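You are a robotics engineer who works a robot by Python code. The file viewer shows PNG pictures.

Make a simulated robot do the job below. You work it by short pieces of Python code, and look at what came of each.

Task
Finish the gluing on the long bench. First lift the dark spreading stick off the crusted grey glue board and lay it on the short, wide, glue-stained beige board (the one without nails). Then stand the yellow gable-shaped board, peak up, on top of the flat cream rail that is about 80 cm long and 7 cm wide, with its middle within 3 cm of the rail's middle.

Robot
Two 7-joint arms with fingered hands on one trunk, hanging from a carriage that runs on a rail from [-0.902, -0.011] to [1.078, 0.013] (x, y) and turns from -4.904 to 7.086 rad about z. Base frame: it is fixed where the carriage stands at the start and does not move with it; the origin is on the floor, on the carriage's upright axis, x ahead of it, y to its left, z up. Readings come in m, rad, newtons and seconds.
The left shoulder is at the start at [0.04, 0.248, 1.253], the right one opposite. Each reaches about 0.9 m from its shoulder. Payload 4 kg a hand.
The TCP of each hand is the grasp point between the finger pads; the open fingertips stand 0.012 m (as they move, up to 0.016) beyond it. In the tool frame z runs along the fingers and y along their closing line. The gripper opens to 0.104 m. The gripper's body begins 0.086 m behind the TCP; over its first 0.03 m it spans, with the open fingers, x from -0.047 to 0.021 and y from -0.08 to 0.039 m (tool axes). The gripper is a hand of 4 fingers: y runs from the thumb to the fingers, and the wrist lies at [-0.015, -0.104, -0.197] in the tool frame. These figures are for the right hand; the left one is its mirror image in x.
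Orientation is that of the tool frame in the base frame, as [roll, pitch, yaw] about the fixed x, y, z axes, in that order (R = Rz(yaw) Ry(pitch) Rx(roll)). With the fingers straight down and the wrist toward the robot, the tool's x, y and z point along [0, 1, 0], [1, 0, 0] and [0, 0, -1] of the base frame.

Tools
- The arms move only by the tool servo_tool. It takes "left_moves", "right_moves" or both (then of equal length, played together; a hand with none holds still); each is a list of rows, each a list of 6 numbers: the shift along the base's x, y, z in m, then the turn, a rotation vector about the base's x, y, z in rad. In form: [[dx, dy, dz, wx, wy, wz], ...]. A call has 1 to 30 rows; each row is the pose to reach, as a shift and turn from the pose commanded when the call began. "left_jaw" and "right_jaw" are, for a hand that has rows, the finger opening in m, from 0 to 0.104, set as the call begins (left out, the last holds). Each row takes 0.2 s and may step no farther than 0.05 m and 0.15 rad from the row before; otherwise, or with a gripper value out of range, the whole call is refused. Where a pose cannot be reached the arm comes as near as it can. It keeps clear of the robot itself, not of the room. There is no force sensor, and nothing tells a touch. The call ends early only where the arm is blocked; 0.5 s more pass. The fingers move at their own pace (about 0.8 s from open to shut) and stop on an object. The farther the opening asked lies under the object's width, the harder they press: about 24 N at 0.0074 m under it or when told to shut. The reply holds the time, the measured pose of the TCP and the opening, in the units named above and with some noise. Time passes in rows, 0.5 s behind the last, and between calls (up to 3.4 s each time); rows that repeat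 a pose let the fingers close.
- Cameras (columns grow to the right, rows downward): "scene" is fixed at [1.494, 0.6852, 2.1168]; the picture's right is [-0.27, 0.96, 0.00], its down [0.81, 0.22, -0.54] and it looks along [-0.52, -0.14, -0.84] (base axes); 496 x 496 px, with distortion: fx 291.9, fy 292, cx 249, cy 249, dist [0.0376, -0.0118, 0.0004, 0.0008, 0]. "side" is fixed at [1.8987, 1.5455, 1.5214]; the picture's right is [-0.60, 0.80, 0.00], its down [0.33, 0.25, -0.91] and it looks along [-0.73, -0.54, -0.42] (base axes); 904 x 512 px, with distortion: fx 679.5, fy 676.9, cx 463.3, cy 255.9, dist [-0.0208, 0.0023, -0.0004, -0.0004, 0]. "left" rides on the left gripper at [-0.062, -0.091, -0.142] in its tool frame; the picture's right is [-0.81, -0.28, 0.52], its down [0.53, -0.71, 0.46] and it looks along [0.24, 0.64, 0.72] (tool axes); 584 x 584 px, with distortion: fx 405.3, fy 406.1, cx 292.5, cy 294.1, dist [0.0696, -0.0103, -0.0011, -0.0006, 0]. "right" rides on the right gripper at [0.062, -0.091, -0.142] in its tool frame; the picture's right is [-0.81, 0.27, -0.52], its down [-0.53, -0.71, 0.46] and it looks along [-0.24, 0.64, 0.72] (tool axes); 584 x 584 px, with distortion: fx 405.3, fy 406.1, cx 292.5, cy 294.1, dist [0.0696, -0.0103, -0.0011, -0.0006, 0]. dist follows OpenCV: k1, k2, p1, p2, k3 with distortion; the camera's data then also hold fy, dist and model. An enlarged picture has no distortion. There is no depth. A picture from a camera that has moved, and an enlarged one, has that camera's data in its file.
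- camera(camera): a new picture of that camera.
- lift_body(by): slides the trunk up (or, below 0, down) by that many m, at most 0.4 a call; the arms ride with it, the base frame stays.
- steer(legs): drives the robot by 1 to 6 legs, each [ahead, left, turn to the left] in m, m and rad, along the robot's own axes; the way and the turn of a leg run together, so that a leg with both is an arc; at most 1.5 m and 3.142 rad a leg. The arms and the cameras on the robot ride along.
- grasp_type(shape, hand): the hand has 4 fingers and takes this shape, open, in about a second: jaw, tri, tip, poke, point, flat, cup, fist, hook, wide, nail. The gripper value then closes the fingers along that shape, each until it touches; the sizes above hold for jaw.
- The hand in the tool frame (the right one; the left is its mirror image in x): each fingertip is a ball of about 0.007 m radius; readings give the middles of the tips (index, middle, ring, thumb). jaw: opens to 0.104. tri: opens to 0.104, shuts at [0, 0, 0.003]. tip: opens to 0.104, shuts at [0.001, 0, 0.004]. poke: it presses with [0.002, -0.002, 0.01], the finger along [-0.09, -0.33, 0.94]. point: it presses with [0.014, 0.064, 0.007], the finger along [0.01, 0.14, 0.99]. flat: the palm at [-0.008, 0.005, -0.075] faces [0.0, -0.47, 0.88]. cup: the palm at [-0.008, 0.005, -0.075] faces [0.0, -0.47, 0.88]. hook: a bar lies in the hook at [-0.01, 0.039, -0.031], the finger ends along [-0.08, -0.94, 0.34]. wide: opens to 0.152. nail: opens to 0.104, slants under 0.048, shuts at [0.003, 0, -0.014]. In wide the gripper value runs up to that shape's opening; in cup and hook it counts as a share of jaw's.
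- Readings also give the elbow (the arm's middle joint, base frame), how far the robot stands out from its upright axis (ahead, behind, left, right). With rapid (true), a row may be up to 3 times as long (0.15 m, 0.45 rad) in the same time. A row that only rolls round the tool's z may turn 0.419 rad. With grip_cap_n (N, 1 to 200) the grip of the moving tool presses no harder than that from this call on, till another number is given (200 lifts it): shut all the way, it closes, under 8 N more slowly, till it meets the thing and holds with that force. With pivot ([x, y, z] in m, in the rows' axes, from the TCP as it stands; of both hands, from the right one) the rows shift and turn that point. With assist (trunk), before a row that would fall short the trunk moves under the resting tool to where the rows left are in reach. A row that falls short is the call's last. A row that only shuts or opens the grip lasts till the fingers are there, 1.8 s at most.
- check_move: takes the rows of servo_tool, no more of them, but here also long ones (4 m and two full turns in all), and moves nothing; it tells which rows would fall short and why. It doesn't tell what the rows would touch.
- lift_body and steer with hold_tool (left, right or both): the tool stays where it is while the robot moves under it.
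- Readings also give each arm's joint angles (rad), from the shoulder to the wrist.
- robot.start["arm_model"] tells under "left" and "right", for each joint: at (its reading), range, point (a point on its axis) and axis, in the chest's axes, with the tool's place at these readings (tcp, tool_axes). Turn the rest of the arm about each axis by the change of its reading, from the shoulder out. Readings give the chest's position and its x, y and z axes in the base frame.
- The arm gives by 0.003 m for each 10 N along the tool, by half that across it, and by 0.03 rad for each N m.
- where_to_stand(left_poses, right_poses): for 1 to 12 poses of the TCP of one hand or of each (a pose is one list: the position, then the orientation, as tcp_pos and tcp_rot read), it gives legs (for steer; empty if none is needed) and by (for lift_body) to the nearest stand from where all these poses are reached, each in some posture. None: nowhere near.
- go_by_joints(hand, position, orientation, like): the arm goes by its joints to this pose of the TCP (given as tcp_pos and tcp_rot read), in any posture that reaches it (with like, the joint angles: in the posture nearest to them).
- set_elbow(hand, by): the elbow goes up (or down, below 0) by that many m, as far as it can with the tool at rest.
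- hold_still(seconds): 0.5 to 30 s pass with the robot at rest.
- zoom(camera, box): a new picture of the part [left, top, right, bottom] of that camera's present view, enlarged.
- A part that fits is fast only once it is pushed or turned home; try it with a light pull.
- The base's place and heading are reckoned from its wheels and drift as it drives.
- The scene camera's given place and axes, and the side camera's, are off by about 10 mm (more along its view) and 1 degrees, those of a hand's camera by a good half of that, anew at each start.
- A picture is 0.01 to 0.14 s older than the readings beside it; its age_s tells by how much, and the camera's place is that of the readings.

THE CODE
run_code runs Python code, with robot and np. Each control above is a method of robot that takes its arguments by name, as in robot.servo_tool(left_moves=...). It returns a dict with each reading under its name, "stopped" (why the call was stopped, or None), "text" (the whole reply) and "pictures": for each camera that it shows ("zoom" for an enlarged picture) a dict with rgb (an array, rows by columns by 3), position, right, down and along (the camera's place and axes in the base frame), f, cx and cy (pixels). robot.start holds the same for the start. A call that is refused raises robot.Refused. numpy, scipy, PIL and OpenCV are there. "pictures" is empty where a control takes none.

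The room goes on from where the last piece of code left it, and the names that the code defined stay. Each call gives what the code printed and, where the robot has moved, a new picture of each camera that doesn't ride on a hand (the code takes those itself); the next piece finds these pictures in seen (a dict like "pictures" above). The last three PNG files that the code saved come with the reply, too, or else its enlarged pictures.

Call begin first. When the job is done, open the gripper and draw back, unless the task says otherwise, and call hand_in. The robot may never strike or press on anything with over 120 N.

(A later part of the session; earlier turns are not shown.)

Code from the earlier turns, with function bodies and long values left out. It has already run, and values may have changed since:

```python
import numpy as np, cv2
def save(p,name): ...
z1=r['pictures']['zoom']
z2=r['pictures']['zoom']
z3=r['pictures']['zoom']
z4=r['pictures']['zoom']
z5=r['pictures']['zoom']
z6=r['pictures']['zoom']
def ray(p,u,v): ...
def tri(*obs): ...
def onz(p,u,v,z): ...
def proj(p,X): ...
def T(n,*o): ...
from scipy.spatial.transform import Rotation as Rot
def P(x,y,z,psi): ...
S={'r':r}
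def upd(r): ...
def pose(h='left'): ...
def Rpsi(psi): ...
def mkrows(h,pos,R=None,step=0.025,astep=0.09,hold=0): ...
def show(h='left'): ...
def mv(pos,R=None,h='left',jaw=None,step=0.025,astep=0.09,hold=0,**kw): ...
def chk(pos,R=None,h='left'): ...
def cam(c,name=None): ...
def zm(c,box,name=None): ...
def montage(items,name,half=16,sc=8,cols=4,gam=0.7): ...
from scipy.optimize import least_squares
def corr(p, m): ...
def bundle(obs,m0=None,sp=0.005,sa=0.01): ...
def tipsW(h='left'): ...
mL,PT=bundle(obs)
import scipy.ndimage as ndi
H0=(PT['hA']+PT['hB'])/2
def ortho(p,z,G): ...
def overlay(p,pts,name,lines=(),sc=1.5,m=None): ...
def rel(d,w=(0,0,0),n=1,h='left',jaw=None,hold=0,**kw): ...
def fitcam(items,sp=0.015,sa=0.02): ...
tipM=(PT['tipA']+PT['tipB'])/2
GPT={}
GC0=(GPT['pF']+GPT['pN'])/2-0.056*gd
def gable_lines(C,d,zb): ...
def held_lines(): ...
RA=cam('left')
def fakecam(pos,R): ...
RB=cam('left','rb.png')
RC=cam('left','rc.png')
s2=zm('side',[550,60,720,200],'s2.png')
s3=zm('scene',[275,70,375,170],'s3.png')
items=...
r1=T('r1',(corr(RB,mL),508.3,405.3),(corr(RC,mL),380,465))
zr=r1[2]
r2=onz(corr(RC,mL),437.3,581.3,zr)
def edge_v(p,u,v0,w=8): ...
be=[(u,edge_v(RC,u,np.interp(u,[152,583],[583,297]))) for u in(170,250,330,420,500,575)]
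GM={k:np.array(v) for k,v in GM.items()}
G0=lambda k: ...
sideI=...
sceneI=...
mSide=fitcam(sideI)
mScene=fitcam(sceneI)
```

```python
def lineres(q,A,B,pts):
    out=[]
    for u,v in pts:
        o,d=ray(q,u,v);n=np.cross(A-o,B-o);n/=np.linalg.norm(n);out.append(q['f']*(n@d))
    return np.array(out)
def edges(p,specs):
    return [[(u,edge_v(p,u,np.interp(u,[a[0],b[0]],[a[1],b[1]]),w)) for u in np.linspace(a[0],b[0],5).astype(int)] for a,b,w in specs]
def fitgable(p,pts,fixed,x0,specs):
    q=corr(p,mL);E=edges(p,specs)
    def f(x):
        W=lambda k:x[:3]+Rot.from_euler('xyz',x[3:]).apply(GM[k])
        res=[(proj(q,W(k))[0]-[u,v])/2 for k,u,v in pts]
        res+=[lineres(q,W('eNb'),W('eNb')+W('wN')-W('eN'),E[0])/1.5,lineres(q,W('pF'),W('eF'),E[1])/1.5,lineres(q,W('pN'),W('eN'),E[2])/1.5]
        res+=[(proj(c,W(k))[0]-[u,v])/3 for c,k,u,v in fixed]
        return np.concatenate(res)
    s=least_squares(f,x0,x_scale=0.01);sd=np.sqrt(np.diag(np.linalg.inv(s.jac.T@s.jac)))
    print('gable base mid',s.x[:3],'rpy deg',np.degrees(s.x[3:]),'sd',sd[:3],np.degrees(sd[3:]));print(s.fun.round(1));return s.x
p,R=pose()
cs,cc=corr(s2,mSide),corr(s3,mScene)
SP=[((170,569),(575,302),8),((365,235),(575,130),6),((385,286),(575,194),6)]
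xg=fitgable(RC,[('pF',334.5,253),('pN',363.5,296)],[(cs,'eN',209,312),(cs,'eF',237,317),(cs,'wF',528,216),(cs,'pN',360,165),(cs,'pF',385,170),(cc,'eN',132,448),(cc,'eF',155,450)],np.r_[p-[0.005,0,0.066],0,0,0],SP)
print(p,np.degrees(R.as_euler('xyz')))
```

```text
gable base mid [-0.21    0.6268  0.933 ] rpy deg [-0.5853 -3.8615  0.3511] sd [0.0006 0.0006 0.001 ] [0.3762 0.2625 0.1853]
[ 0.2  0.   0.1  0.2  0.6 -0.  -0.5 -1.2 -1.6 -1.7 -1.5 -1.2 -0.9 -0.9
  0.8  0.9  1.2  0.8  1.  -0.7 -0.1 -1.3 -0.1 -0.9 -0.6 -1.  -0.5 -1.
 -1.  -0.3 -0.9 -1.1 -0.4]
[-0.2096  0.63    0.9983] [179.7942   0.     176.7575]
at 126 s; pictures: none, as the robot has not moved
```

```python
RM=np.array([-0.644,0.592,zr]);RY=np.radians(0.35)
def tcp_for(xg,target,yaw=RY):
    p,R=pose();Rgb=Rot.from_euler('xyz',xg[3:]);D=Rot.from_euler('z',yaw)*Rgb.inv()
    return np.array(target)+D.apply(p-xg[:3]),D*R
tp,tR=tcp_for(xg,RM+[0,0,0.09]);print(tp,np.degrees(tR.as_euler('xyz')))
mv(tp,tR,step=0.018)
rel([0,0,-0.055],n=6)
RD=cam('left','rd.png')
s2=zm('side',[580,70,730,190],'s2.png')
s3=zm('scene',[275,60,365,150],'s3.png')
```

```text
[-0.6392  0.5946  0.9753] [179.451   -3.8904 176.7877]
t 131.7 stopped None tcp [-0.6385, 0.5943, 0.9725] [3.138, -0.065, 3.084] w 0.0161 elbow [-0.8544, 0.2069, 1.1388] q [0.777, 1.058, -0.833, 1.88, 0.775, -1.216, 0.702] chest z 1.2519
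t 133.3 stopped None tcp [-0.6382, 0.5944, 0.9204] [3.129, -0.066, 3.086] w 0.016 elbow [-0.8513, 0.1996, 1.1199] q [0.695, 1.038, -0.862, 1.836, 0.686, -1.114, 0.731] chest z 1.2519
at 133 s; pictures: scene, side, rd.png, s2.png, s3.png
```

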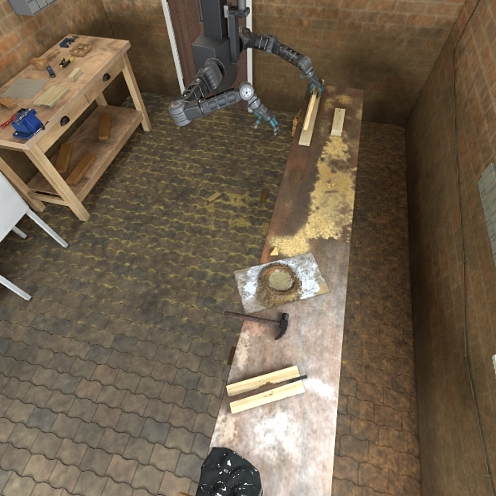

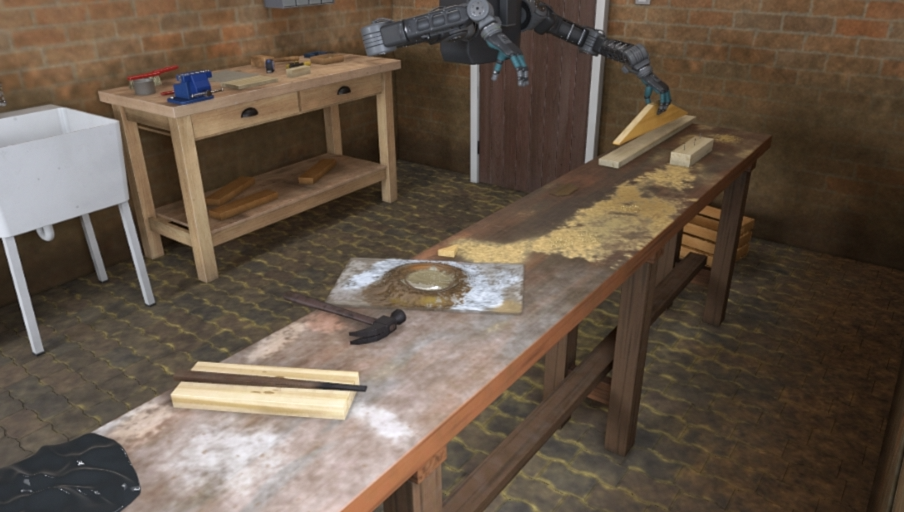

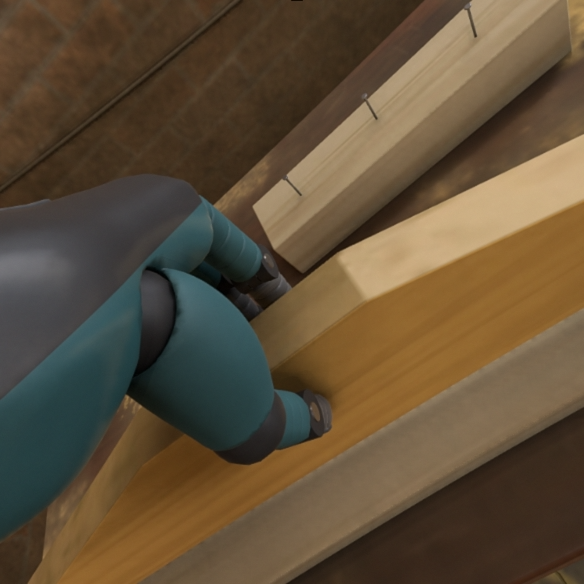

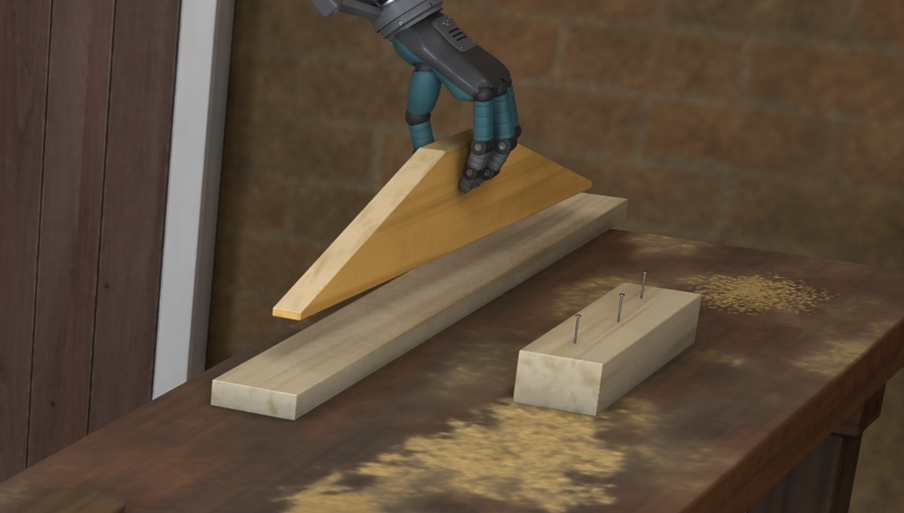

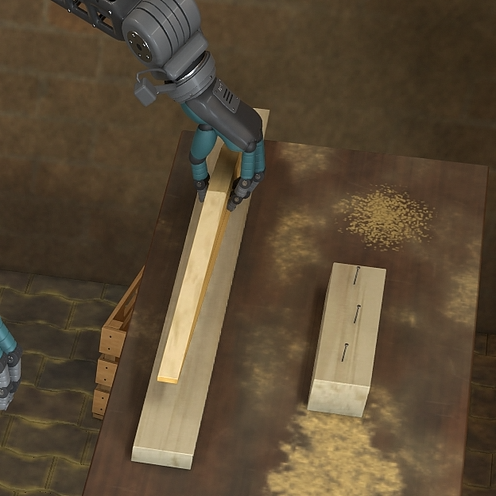

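```python
cs,cc=corr(s2,mSide),corr(s3,mScene)
SP=[((170,564),(575,313),8),((365,237),(575,140),6),((385,289),(575,204),6)]
xg=fitgable(RD,[('pF',337,253),('pN',366,299)],[(cs,'eN',273,310),(cs,'eF',301,314),(cs,'wF',591,182),(cs,'pN',416,148),(cs,'pF',443,152),(cc,'eN',157,377),(cc,'eF',179,379)],np.r_[RM+[0,0,.035],0,0,0],SP)
print(tcp_for(xg,RM),pose()[0])
rail=[np.array(v) for v in([-0.2383,0.6322,zr],[-0.2383,0.5565,zr],[-1.05,0.5515,zr],[-1.05,0.6275,zr])]
def glines(x):
    Rr=Rot.from_euler('xyz',x[3:]);return [(x[:3]+Rr.apply(a),x[:3]+Rr.apply(b)) for a,b in gable_lines([0,0],np.array([1.,0,0]),0)]
RL=[(rail[i],rail[(i+1)%4]) for i in range(4)]
overlay(RD,[],'o.png',RL+glines(xg),m=mL)
```

```text
gable base mid [-0.6435  0.5913  0.8553] rpy deg [ 0.2799 -0.6373 -1.6664] sd [0.0006 0.0006 0.001 ] [0.3688 0.262  0.1856]
[ 0.9  0.3  0.4  0.4  0.5  0.  -0.5 -0.7 -1.2 -1.5 -1.2 -1.1 -0.9 -0.7
  0.5  1.   0.8  0.8  1.3 -0.2 -0.7 -0.7 -0.6 -0.2 -1.5  0.5 -0.6 -0.
 -0.9 -0.2 -0.9 -1.2 -0.5]
(array([-0.6381,  0.5956,  0.8851]), Rotation.from_matrix(array([[-0.9968,  0.0214, -0.0767],
                            [ 0.0207,  0.9997,  0.009 ],
                            [ 0.0769,  0.0074, -0.997 ]]))) [-0.6382  0.5944  0.9204]
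at 133 s; pictures: o.png
```

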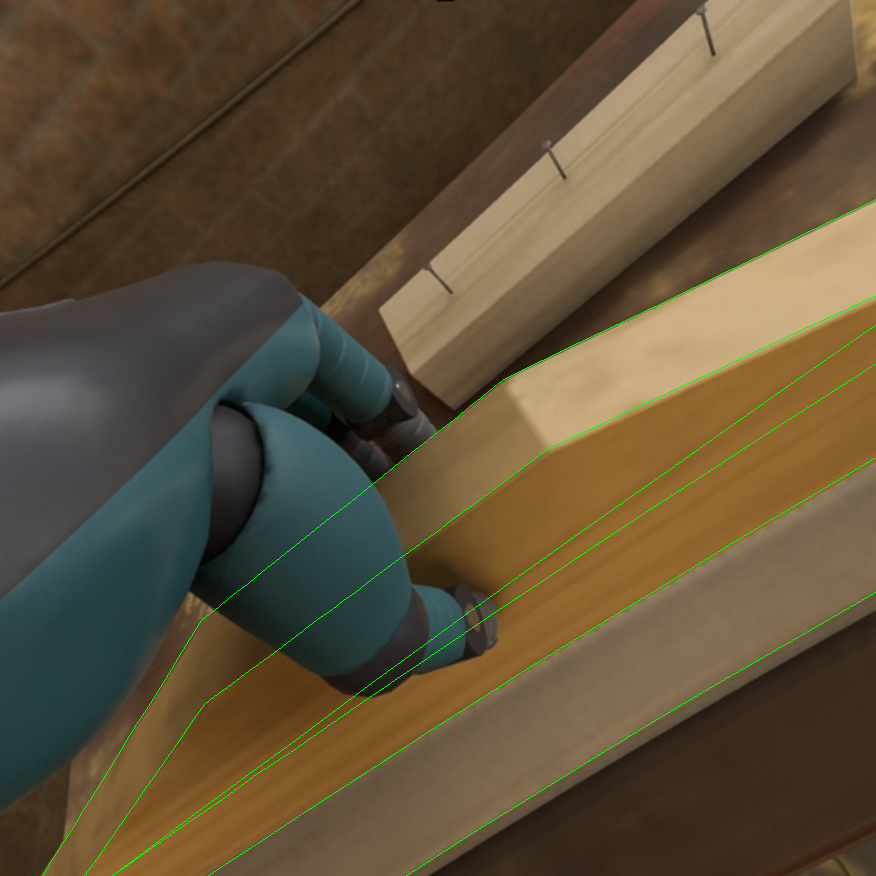

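```python
tp,tR=tcp_for(xg,RM+[0,0,0.008])
p,R=pose();w=(tR*R.inv()).as_rotvec();print(w)
rel(tp-p,w,n=7)
RE=cam('left','rd.png')
s2=zm('side',[580,70,730,190],'s2.png')
s3=zm('scene',[275,60,365,150],'s3.png')
```

```text
[-0.0048  0.0112  0.0352]
t 135.1 stopped None tcp [-0.6373, 0.5941, 0.8931] [3.138, -0.076, 3.118] w 0.0161 elbow [-0.8447, 0.2022, 1.1066] q [0.667, 1.002, -0.881, 1.796, 0.62, -1.101, 0.773] chest z 1.2519
at 135 s; pictures: scene, side, rd.png, s2.png, s3.png
```

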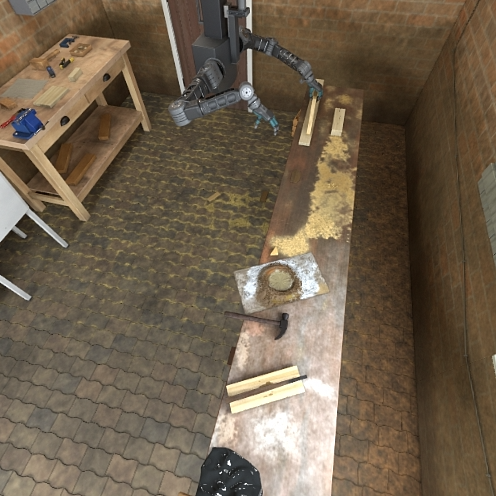

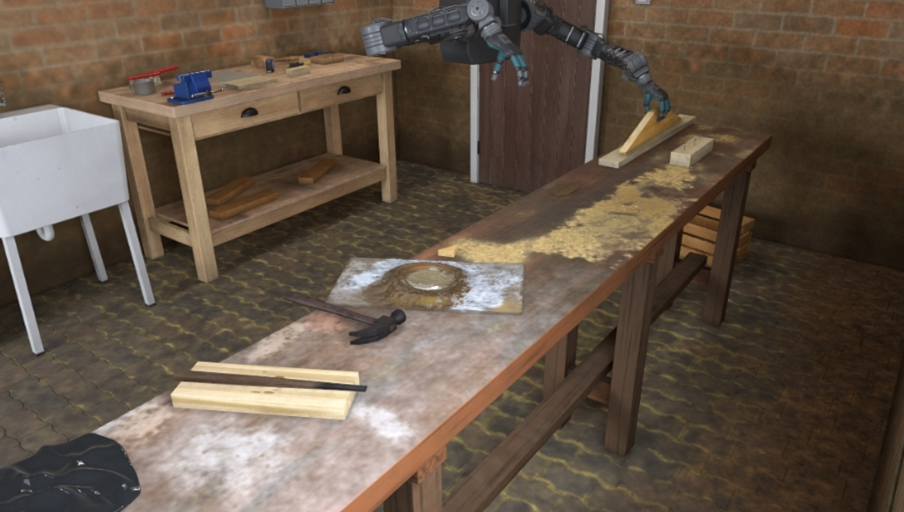

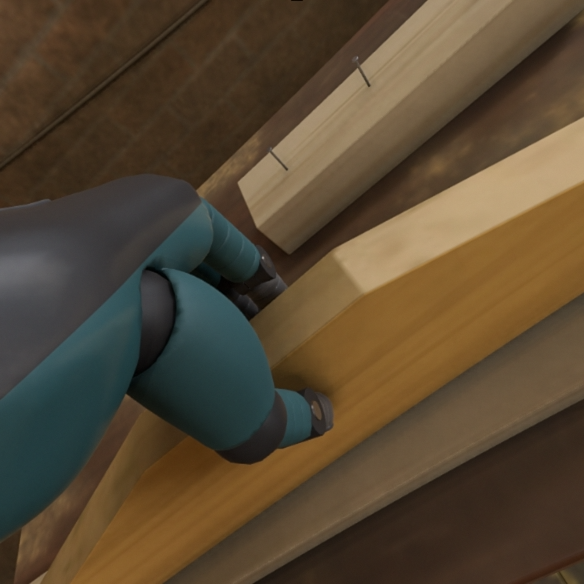

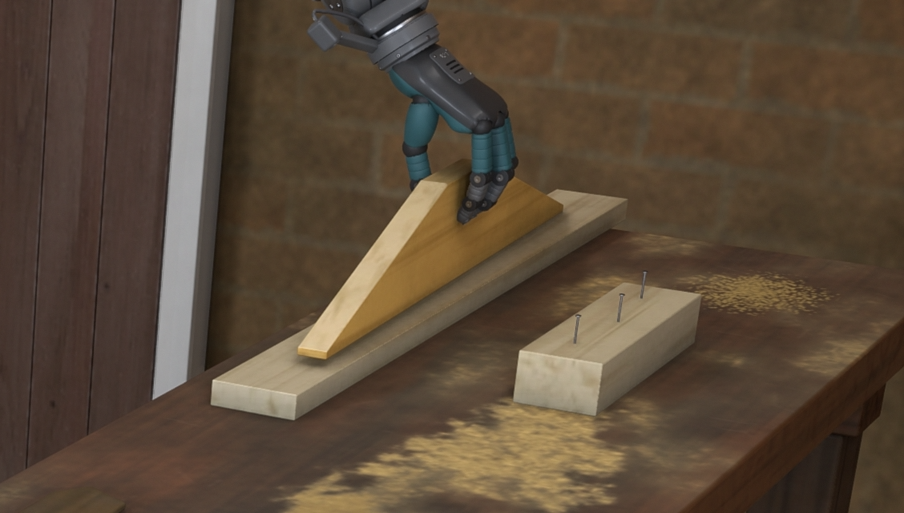

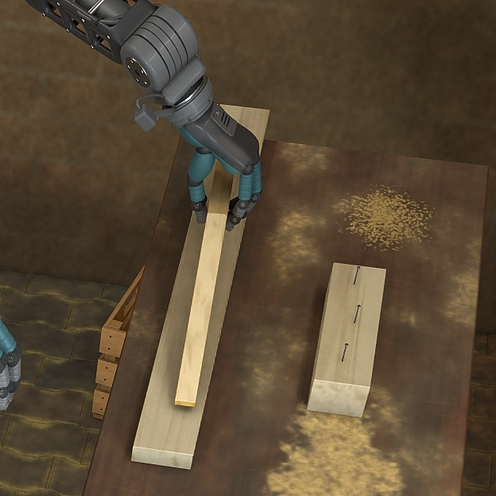

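```python
def neartip():
    s=zm('scene',[275,60,365,150]);return s
SP=[((190,566),(575,301),10),((365,232),(575,122),8),((385,283),(575,187),8)]
cs,cc=corr(s2,mSide),corr(s3,mScene)
xg=fitgable(RE,[('pF',332,251),('pN',361,294)],[(cs,'eN',299,348),(cs,'eF',327,352),(cs,'wF',563,205),(cc,'eN',175,400),(cc,'eF',195,402)],np.r_[RM+[0,0,.01],0,0,0],SP)
for i in range(3):
    upd(robot.hold_still(seconds=0.6))
    q=cam('left');print([round(edge_v(q,u,v,14),1) for u,v in((190,566),(575,301),(575,122))])
RF=q;save(RF,'rd.png')
s2=zm('side',[580,70,730,190],'s2.png')
s3=zm('scene',[275,60,365,150],'s3.png')
```

```text
gable base mid [-0.644   0.5912  0.8285] rpy deg [-0.2084 -0.4437  2.9153] sd [0.0006 0.0007 0.0012] [0.4095 0.2719 0.1891]
[ 0.4  0.1  0.6 -0.   0.4  0.  -0.3 -0.9 -1.3 -1.6 -1.3 -1.2 -0.9 -0.8
  0.6  0.7  1.1  0.9  0.8 -0.3 -1.  -0.6 -0.9 -0.4 -1.8 -0.5 -1.  -0.7
 -0.9]
[np.float64(555.9), np.float64(304.8), np.float64(128.3)]
[np.float64(555.9), np.float64(304.7), np.float64(128.3)]
[np.float64(555.8), np.float64(304.8), np.float64(128.3)]
at 137 s; pictures: scene, side, rd.png, s2.png, s3.png
```

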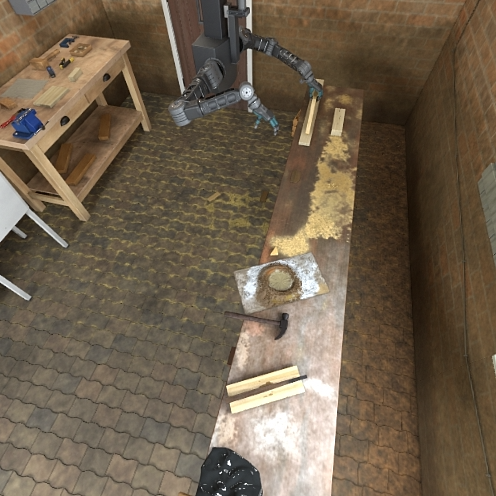

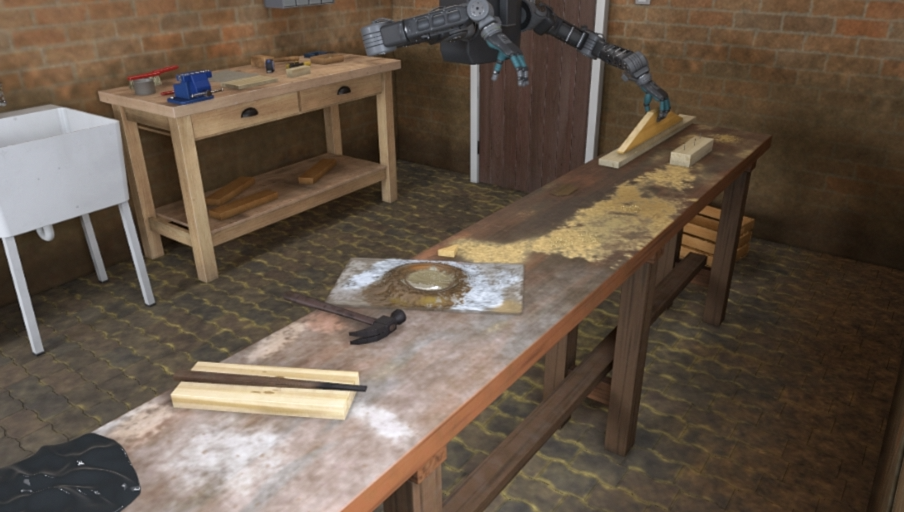

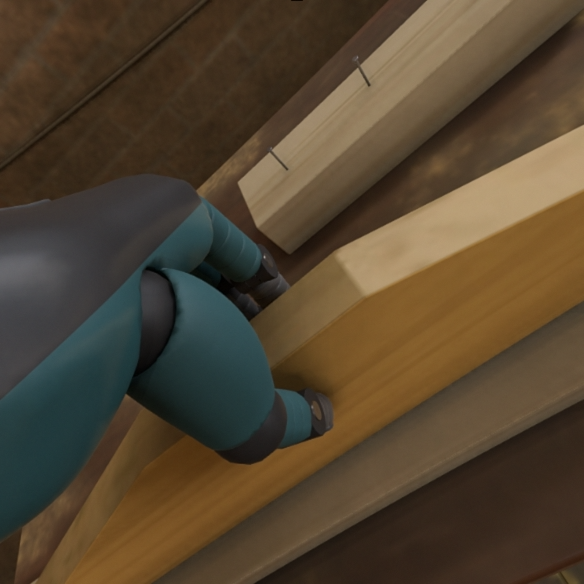

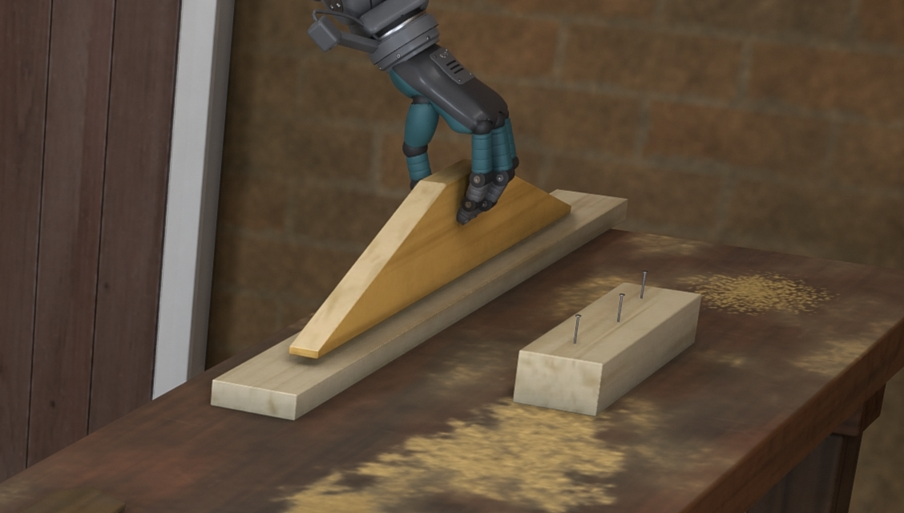

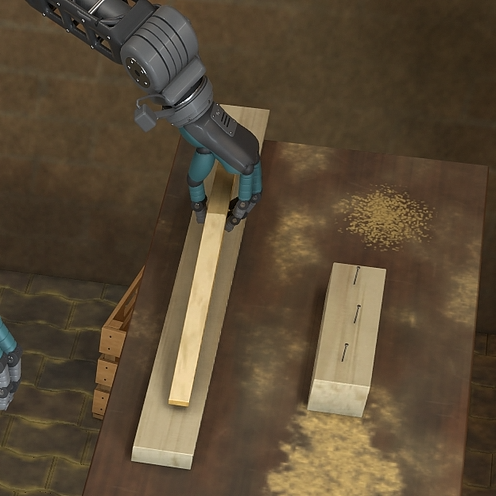

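```python
rel([0,0.0005,-0.002],[0,0.006,-0.013],n=4,hold=3)
p,R=pose()
r=rel([0,0,0.8832-p[2]],n=5,hold=1)
RG=cam('left','rd.png')
s2=zm('side',[580,70,730,190],'s2.png')
s3=zm('scene',[275,60,365,150],'s3.png')
```

```text
t 138.3 stopped None tcp [-0.6391, 0.5937, 0.8904] [3.14, -0.083, 3.11] w 0.016 elbow [-0.846, 0.2059, 1.1084] q [0.668, 0.998, -0.885, 1.791, 0.616, -1.101, 0.763] chest z 1.2519
t 139.6 stopped None tcp [-0.6388, 0.5954, 0.8885] [3.137, -0.083, 3.109] w 0.0167 elbow [-0.8446, 0.2025, 1.1107] q [0.665, 0.993, -0.887, 1.785, 0.611, -1.096, 0.763] chest z 1.252
at 140 s; pictures: scene, side, rd.png, s2.png, s3.png
```

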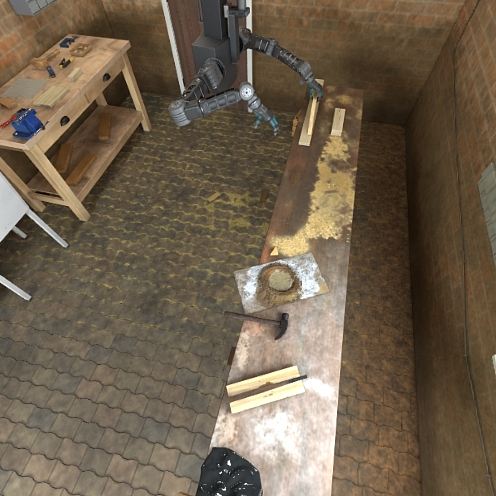

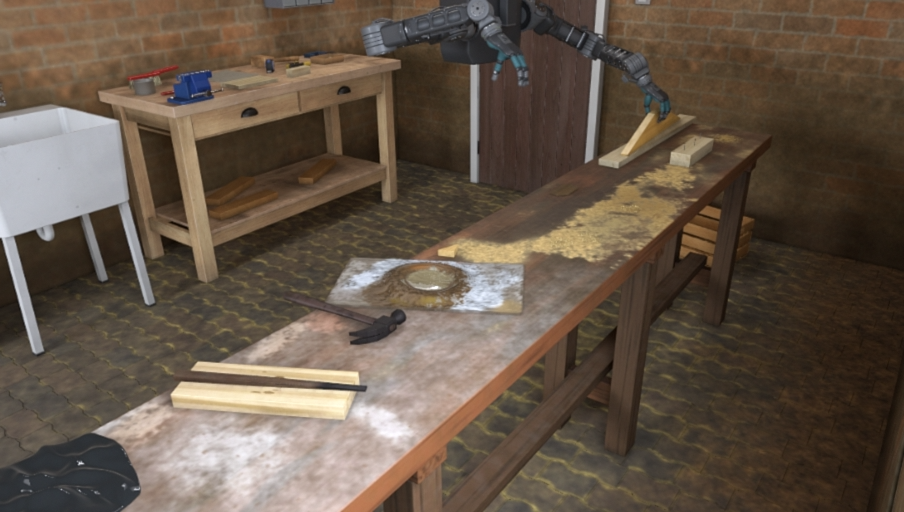

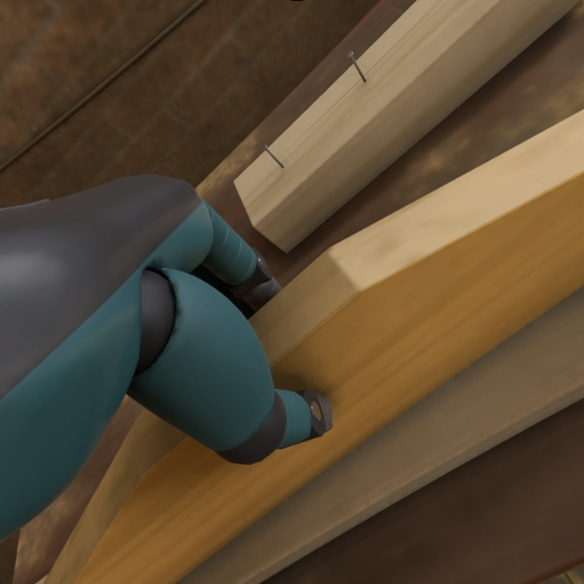

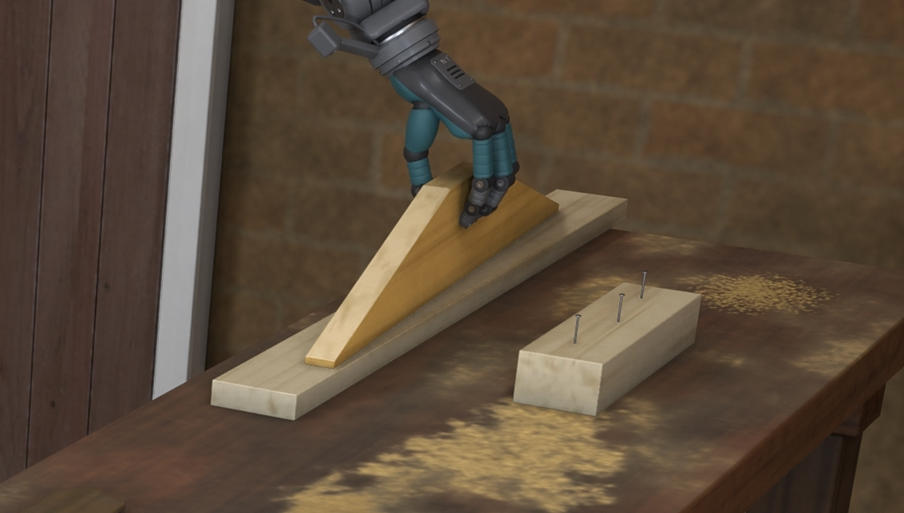

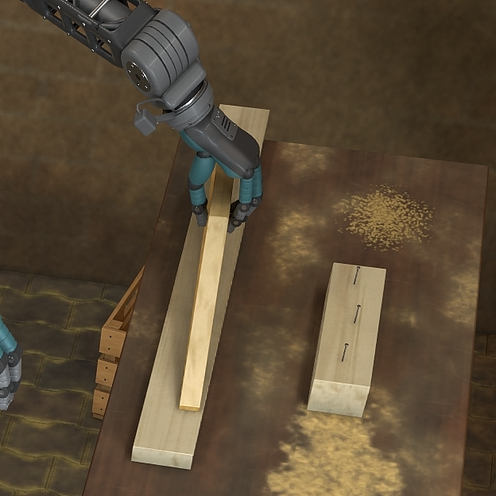

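```python
SP=[((195,569),(575,293),10),((365,229),(575,115),8),((385,278),(575,179),8)]
cs,cc=corr(s2,mSide),corr(s3,mScene)
xg=fitgable(RG,[('pF',329,248),('pN',358,290)],[(cs,'eN',306,356),(cs,'eF',335,361),(cs,'wF',558,204),(cc,'eN',180,405),(cc,'eF',200,407)],np.r_[RM+[0,0,.0],0,0,0],SP)
print(S['r']['left_fingertips'])
overlay(RG,[],'o.png',RL+glines(xg),m=mL)
s4=zm('side',[605,125,665,170],'s4.png')
```

```text
gable base mid [-0.645   0.5917  0.8244] rpy deg [-0.3674  0.2473  3.8385] sd [0.0006 0.0007 0.0012] [0.4158 0.2718 0.1902]
[ 0.2  0.6  0.9  0.3 -0.2  1.1  0.  -1.4 -1.6 -1.2 -1.1 -0.9 -0.7 -0.6
  0.6  0.5  0.8  0.9  1.2 -0.7 -0.3 -1.2 -0.6 -0.1 -1.6 -0.9 -0.8 -1.2
 -0.7]
[[-0.004, 0.0174, 0.0042], [0.0101, 0.0152, 0.0045], [0.0284, 0.0152, -0.0007], [-0.0006, -0.0179, 0.0034]]
at 140 s; pictures: o.png, s4.png
```

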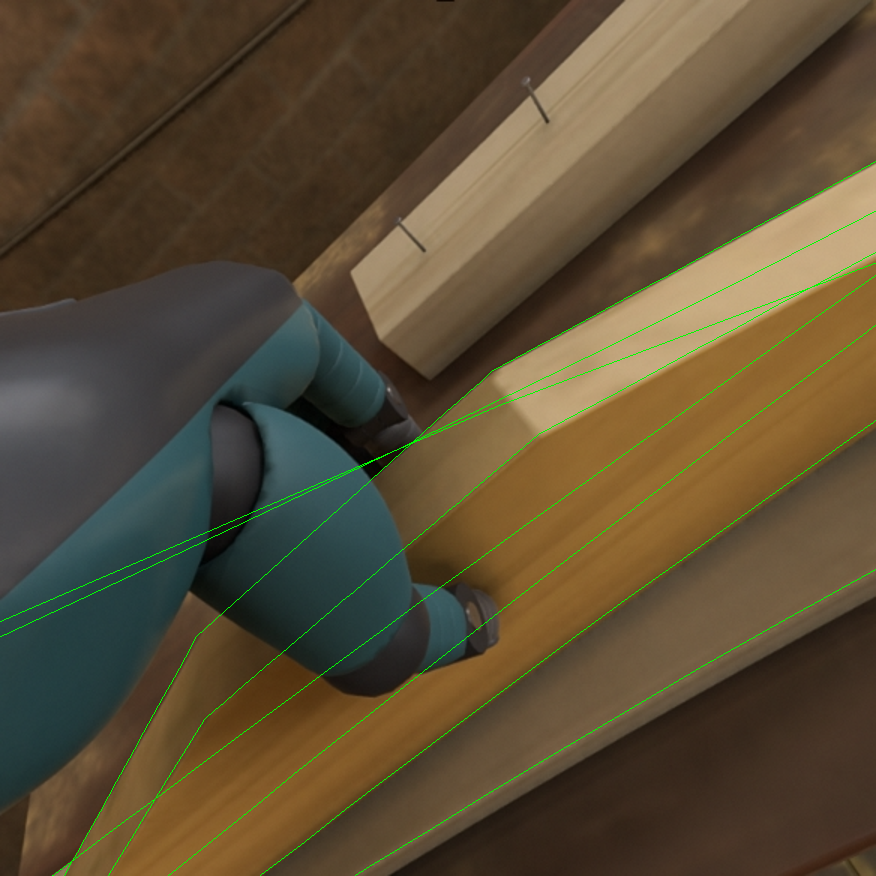

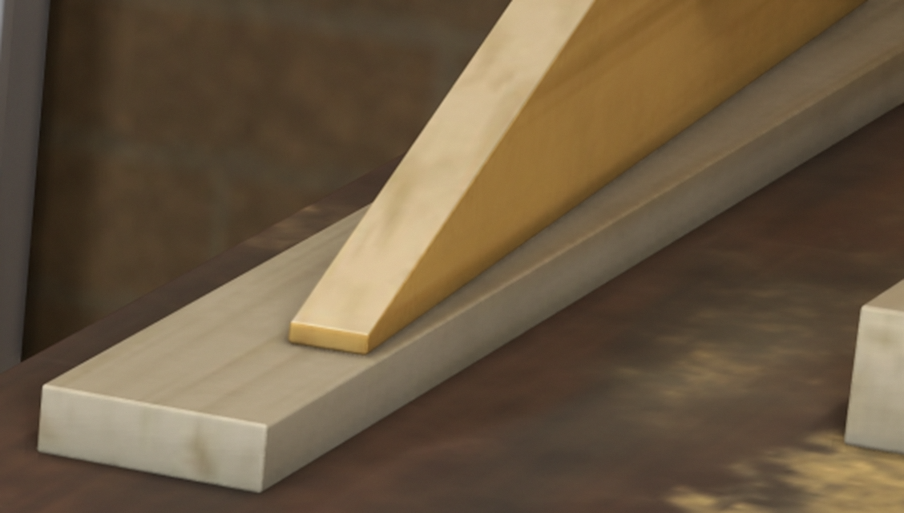

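```python
rel([0,0,0.004],n=2,hold=1)
rel([0,0,0],[0,0,-0.045],n=12,hold=4)
RH=cam('left','rd.png')
s2=zm('side',[580,70,730,190],'s2.png')
s3=zm('scene',[275,60,365,150],'s3.png')
```

```text
t 140.3 stopped None tcp [-0.6384, 0.5959, 0.8897] [3.138, -0.083, 3.109] w 0.0167 elbow [-0.8444, 0.2054, 1.11] q [0.663, 0.997, -0.885, 1.789, 0.613, -1.096, 0.763] chest z 1.2519
t 143.7 stopped None tcp [-0.6415, 0.5962, 0.8885] [3.142, -0.082, 3.068] w 0.0172 elbow [-0.8447, 0.2007, 1.1144] q [0.681, 1.009, -0.904, 1.78, 0.648, -1.063, 0.721] chest z 1.252
at 144 s; pictures: scene, side, rd.png, s2.png, s3.png
```

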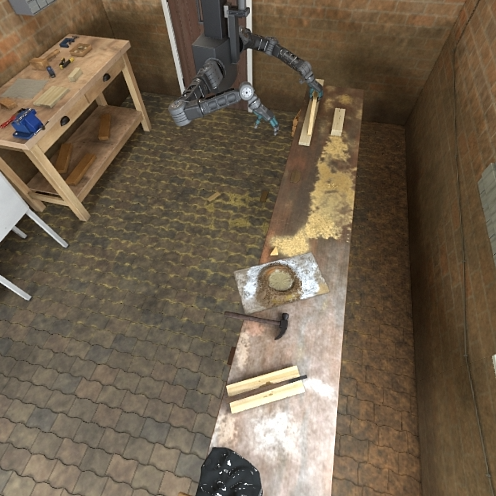

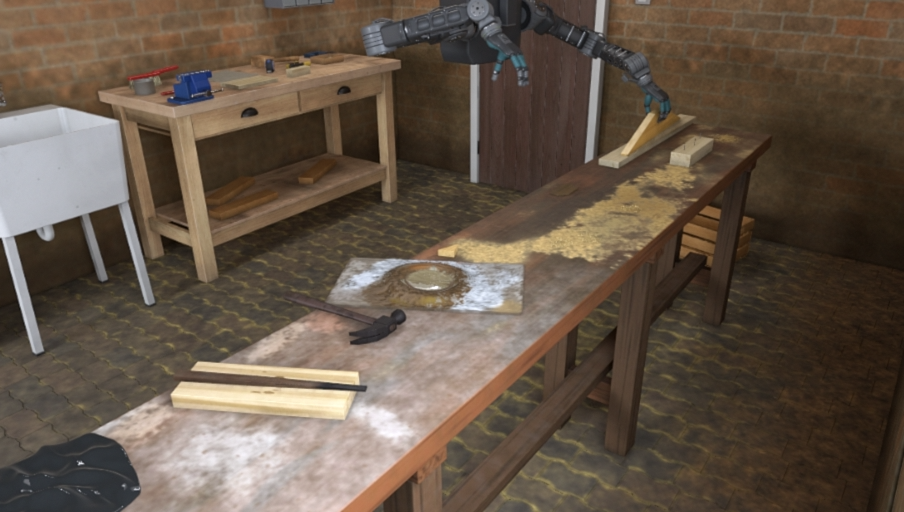

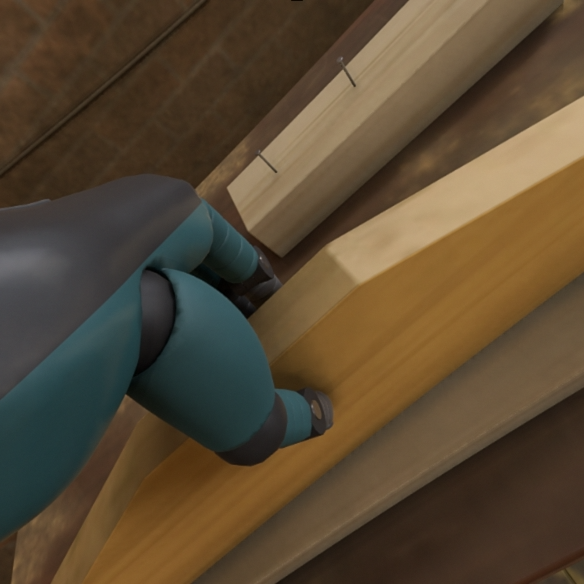

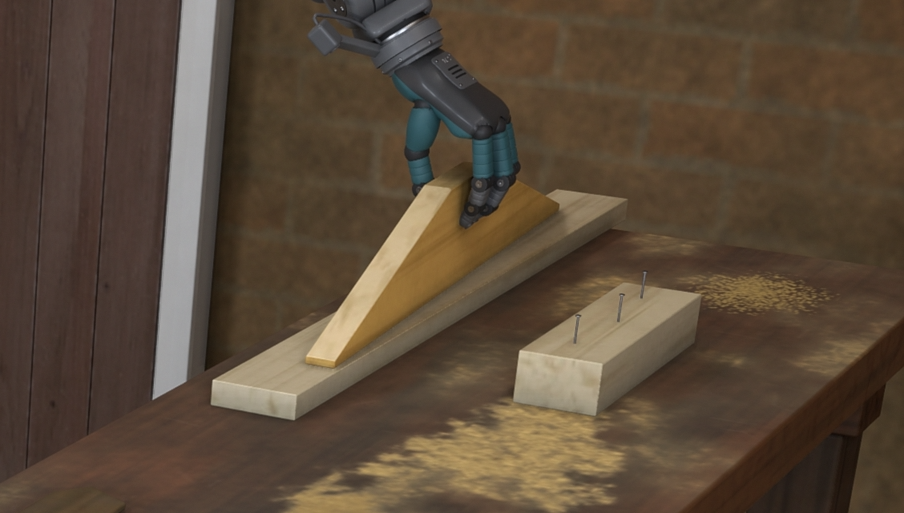

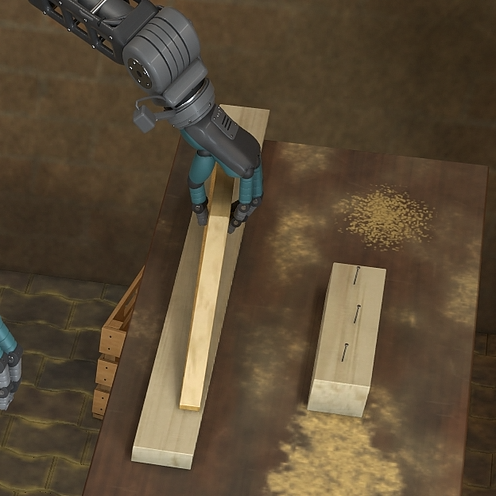

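```python
def topv():
    q=cam('left');g=q['rgb'][:,574:577].astype(float).mean((1,2));d=np.gradient(ndi.gaussian_filter1d(g,0.8));return 85+d[85:150].argmax()
print(topv())
for i in range(6):
    rel([0,0,0.001],n=2,hold=1);v=topv();print(v)
    if v>=113:break
s2=zm('side',[580,70,730,190],'s2.png')
s3=zm('scene',[275,60,365,150],'s3.png')
```

```text
100
t 144.4 stopped None tcp [-0.6414, 0.5957, 0.8886] [3.139, -0.084, 3.07] w 0.017 elbow [-0.8447, 0.2007, 1.1144] q [0.681, 1.009, -0.904, 1.782, 0.646, -1.065, 0.723] chest z 1.2519
100
t 145.1 stopped None tcp [-0.6375, 0.5959, 0.889] [3.14, -0.081, 3.067] w 0.0166 elbow [-0.8466, 0.2015, 1.1111] q [0.681, 1.009, -0.904, 1.784, 0.646, -1.066, 0.723] chest z 1.2519
108
t 145.8 stopped None tcp [-0.6398, 0.595, 0.8912] [3.139, -0.083, 3.064] w 0.0165 elbow [-0.8453, 0.2032, 1.1151] q [0.682, 1.011, -0.902, 1.782, 0.653, -1.065, 0.716] chest z 1.252
132
at 146 s; pictures: scene, side, s2.png, s3.png
```

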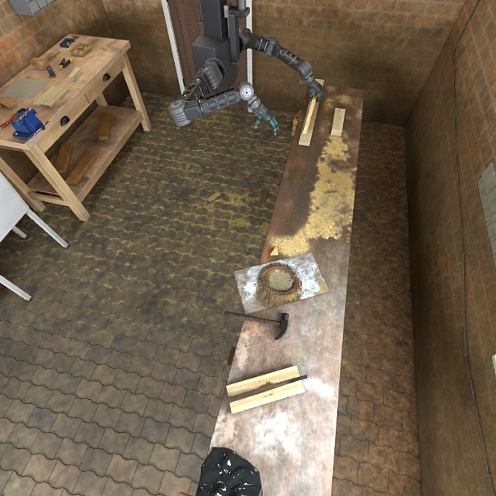

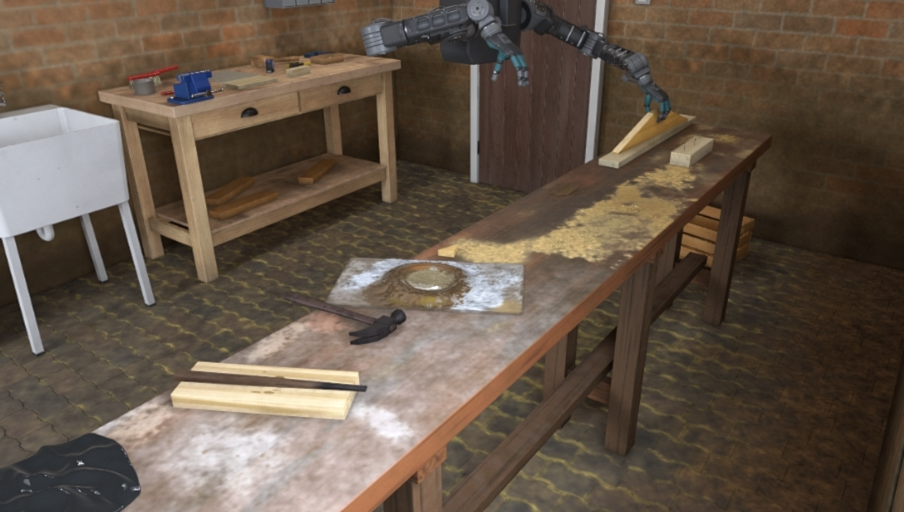

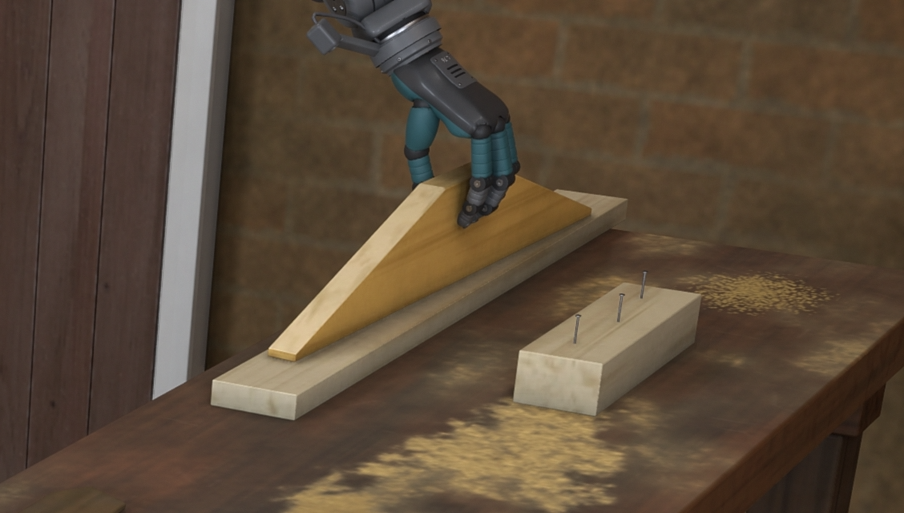

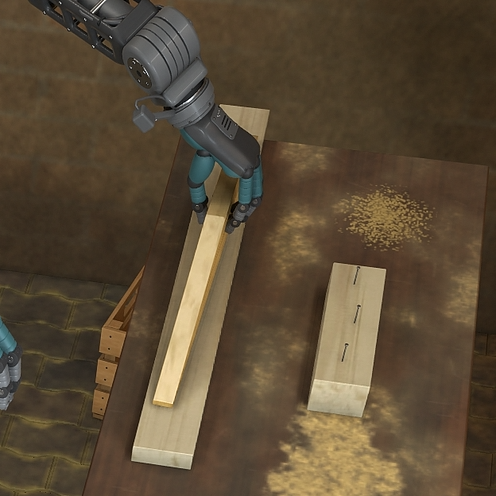

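```python
def tipoff():
    s=zm('scene',[275,60,365,150]);a=s['rgb'][390:396,130:225].astype(float).mean(0)
    g=a[:,0];m=g>215;idx=np.where(m)[0]
    if not len(idx):return None
    u=130+idx.mean();X=onz(corr(s,mScene),u,392.5,0.832)
    return round(u,1),round((X[1]-0.5945)*1000,1)
upd(robot.hold_still(seconds=1));print(tipoff(),topv())
for i in range(4):
    o=tipoff()
    if o[0]>=171:break
    rel([0,0,0],[0,0,0.01],n=5,hold=3);print(tipoff(),topv())
upd(robot.hold_still(seconds=1));print(tipoff(),topv())
s2=zm('side',[580,70,730,190],'s2.png')
s3=zm('scene',[275,60,365,150],'s3.png')
```

```text
(np.float64(156.5), np.float64(-21.5)) 142
t 148.5 stopped None tcp [-0.6383, 0.5948, 0.8904] [3.138, -0.082, 3.07] w 0.0165 elbow [-0.8468, 0.2007, 1.1158] q [0.679, 1.011, -0.902, 1.785, 0.646, -1.066, 0.724] chest z 1.252
(np.float64(169.5), np.float64(-5.6)) 129
t 150.2 stopped None tcp [-0.6385, 0.595, 0.8907] [3.14, -0.082, 3.079] w 0.0166 elbow [-0.8482, 0.2048, 1.1146] q [0.679, 1.009, -0.901, 1.785, 0.642, -1.073, 0.733] chest z 1.252
(np.float64(187.5), np.float64(16.4)) 109
(np.float64(182.5), np.float64(10.3)) 115
at 151 s; pictures: scene, side, s2.png, s3.png
```

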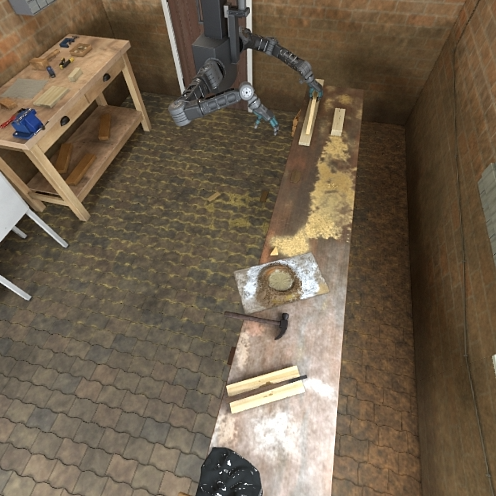

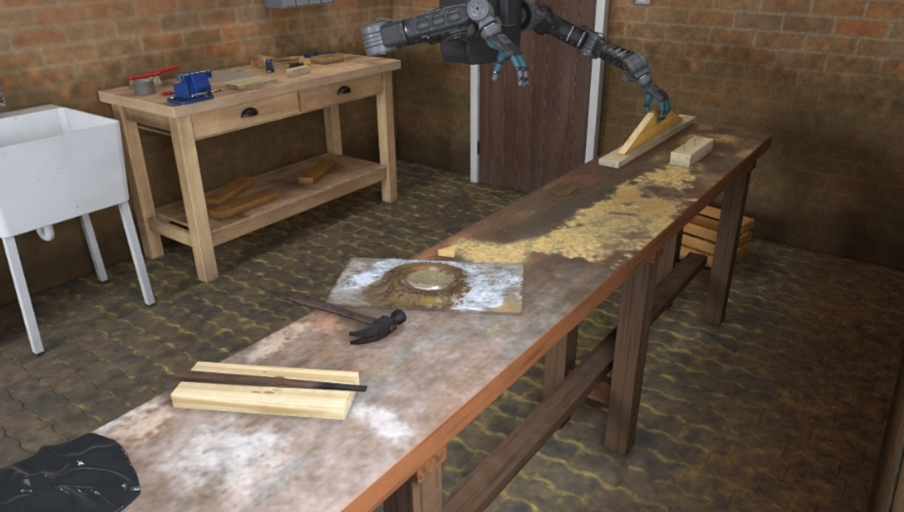

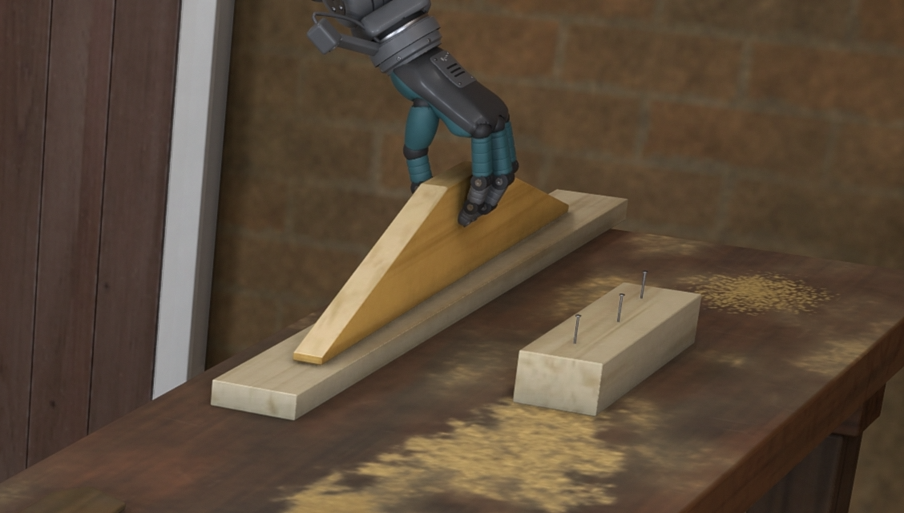

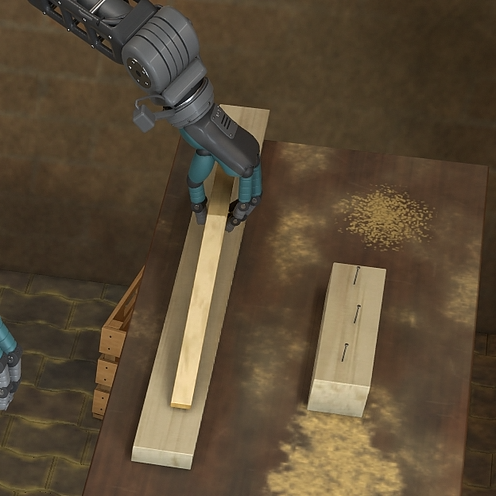

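```python
for i in range(10):
    upd(robot.hold_still(seconds=0.5));o=tipoff();print(o)
    if abs(o[1])<6:break
rel([0,0,-0.004],n=1,hold=2);print(tipoff())
s2=zm('side',[580,70,730,190],'s2.png')
s3=zm('scene',[275,60,365,150],'s3.png')
```

```text
(np.float64(182.5), np.float64(10.3))
(np.float64(182.5), np.float64(10.3))
(np.float64(182.5), np.float64(10.3))
(np.float64(178.5), np.float64(5.4))
t 153.9 stopped None tcp [-0.6401, 0.5957, 0.8896] [3.14, -0.082, 3.081] w 0.0166 elbow [-0.8431, 0.2048, 1.1127] q [0.679, 1.005, -0.901, 1.78, 0.639, -1.072, 0.733] chest z 1.2521
(np.float64(177.5), np.float64(4.2))
at 154 s; pictures: scene, side, s2.png, s3.png
```

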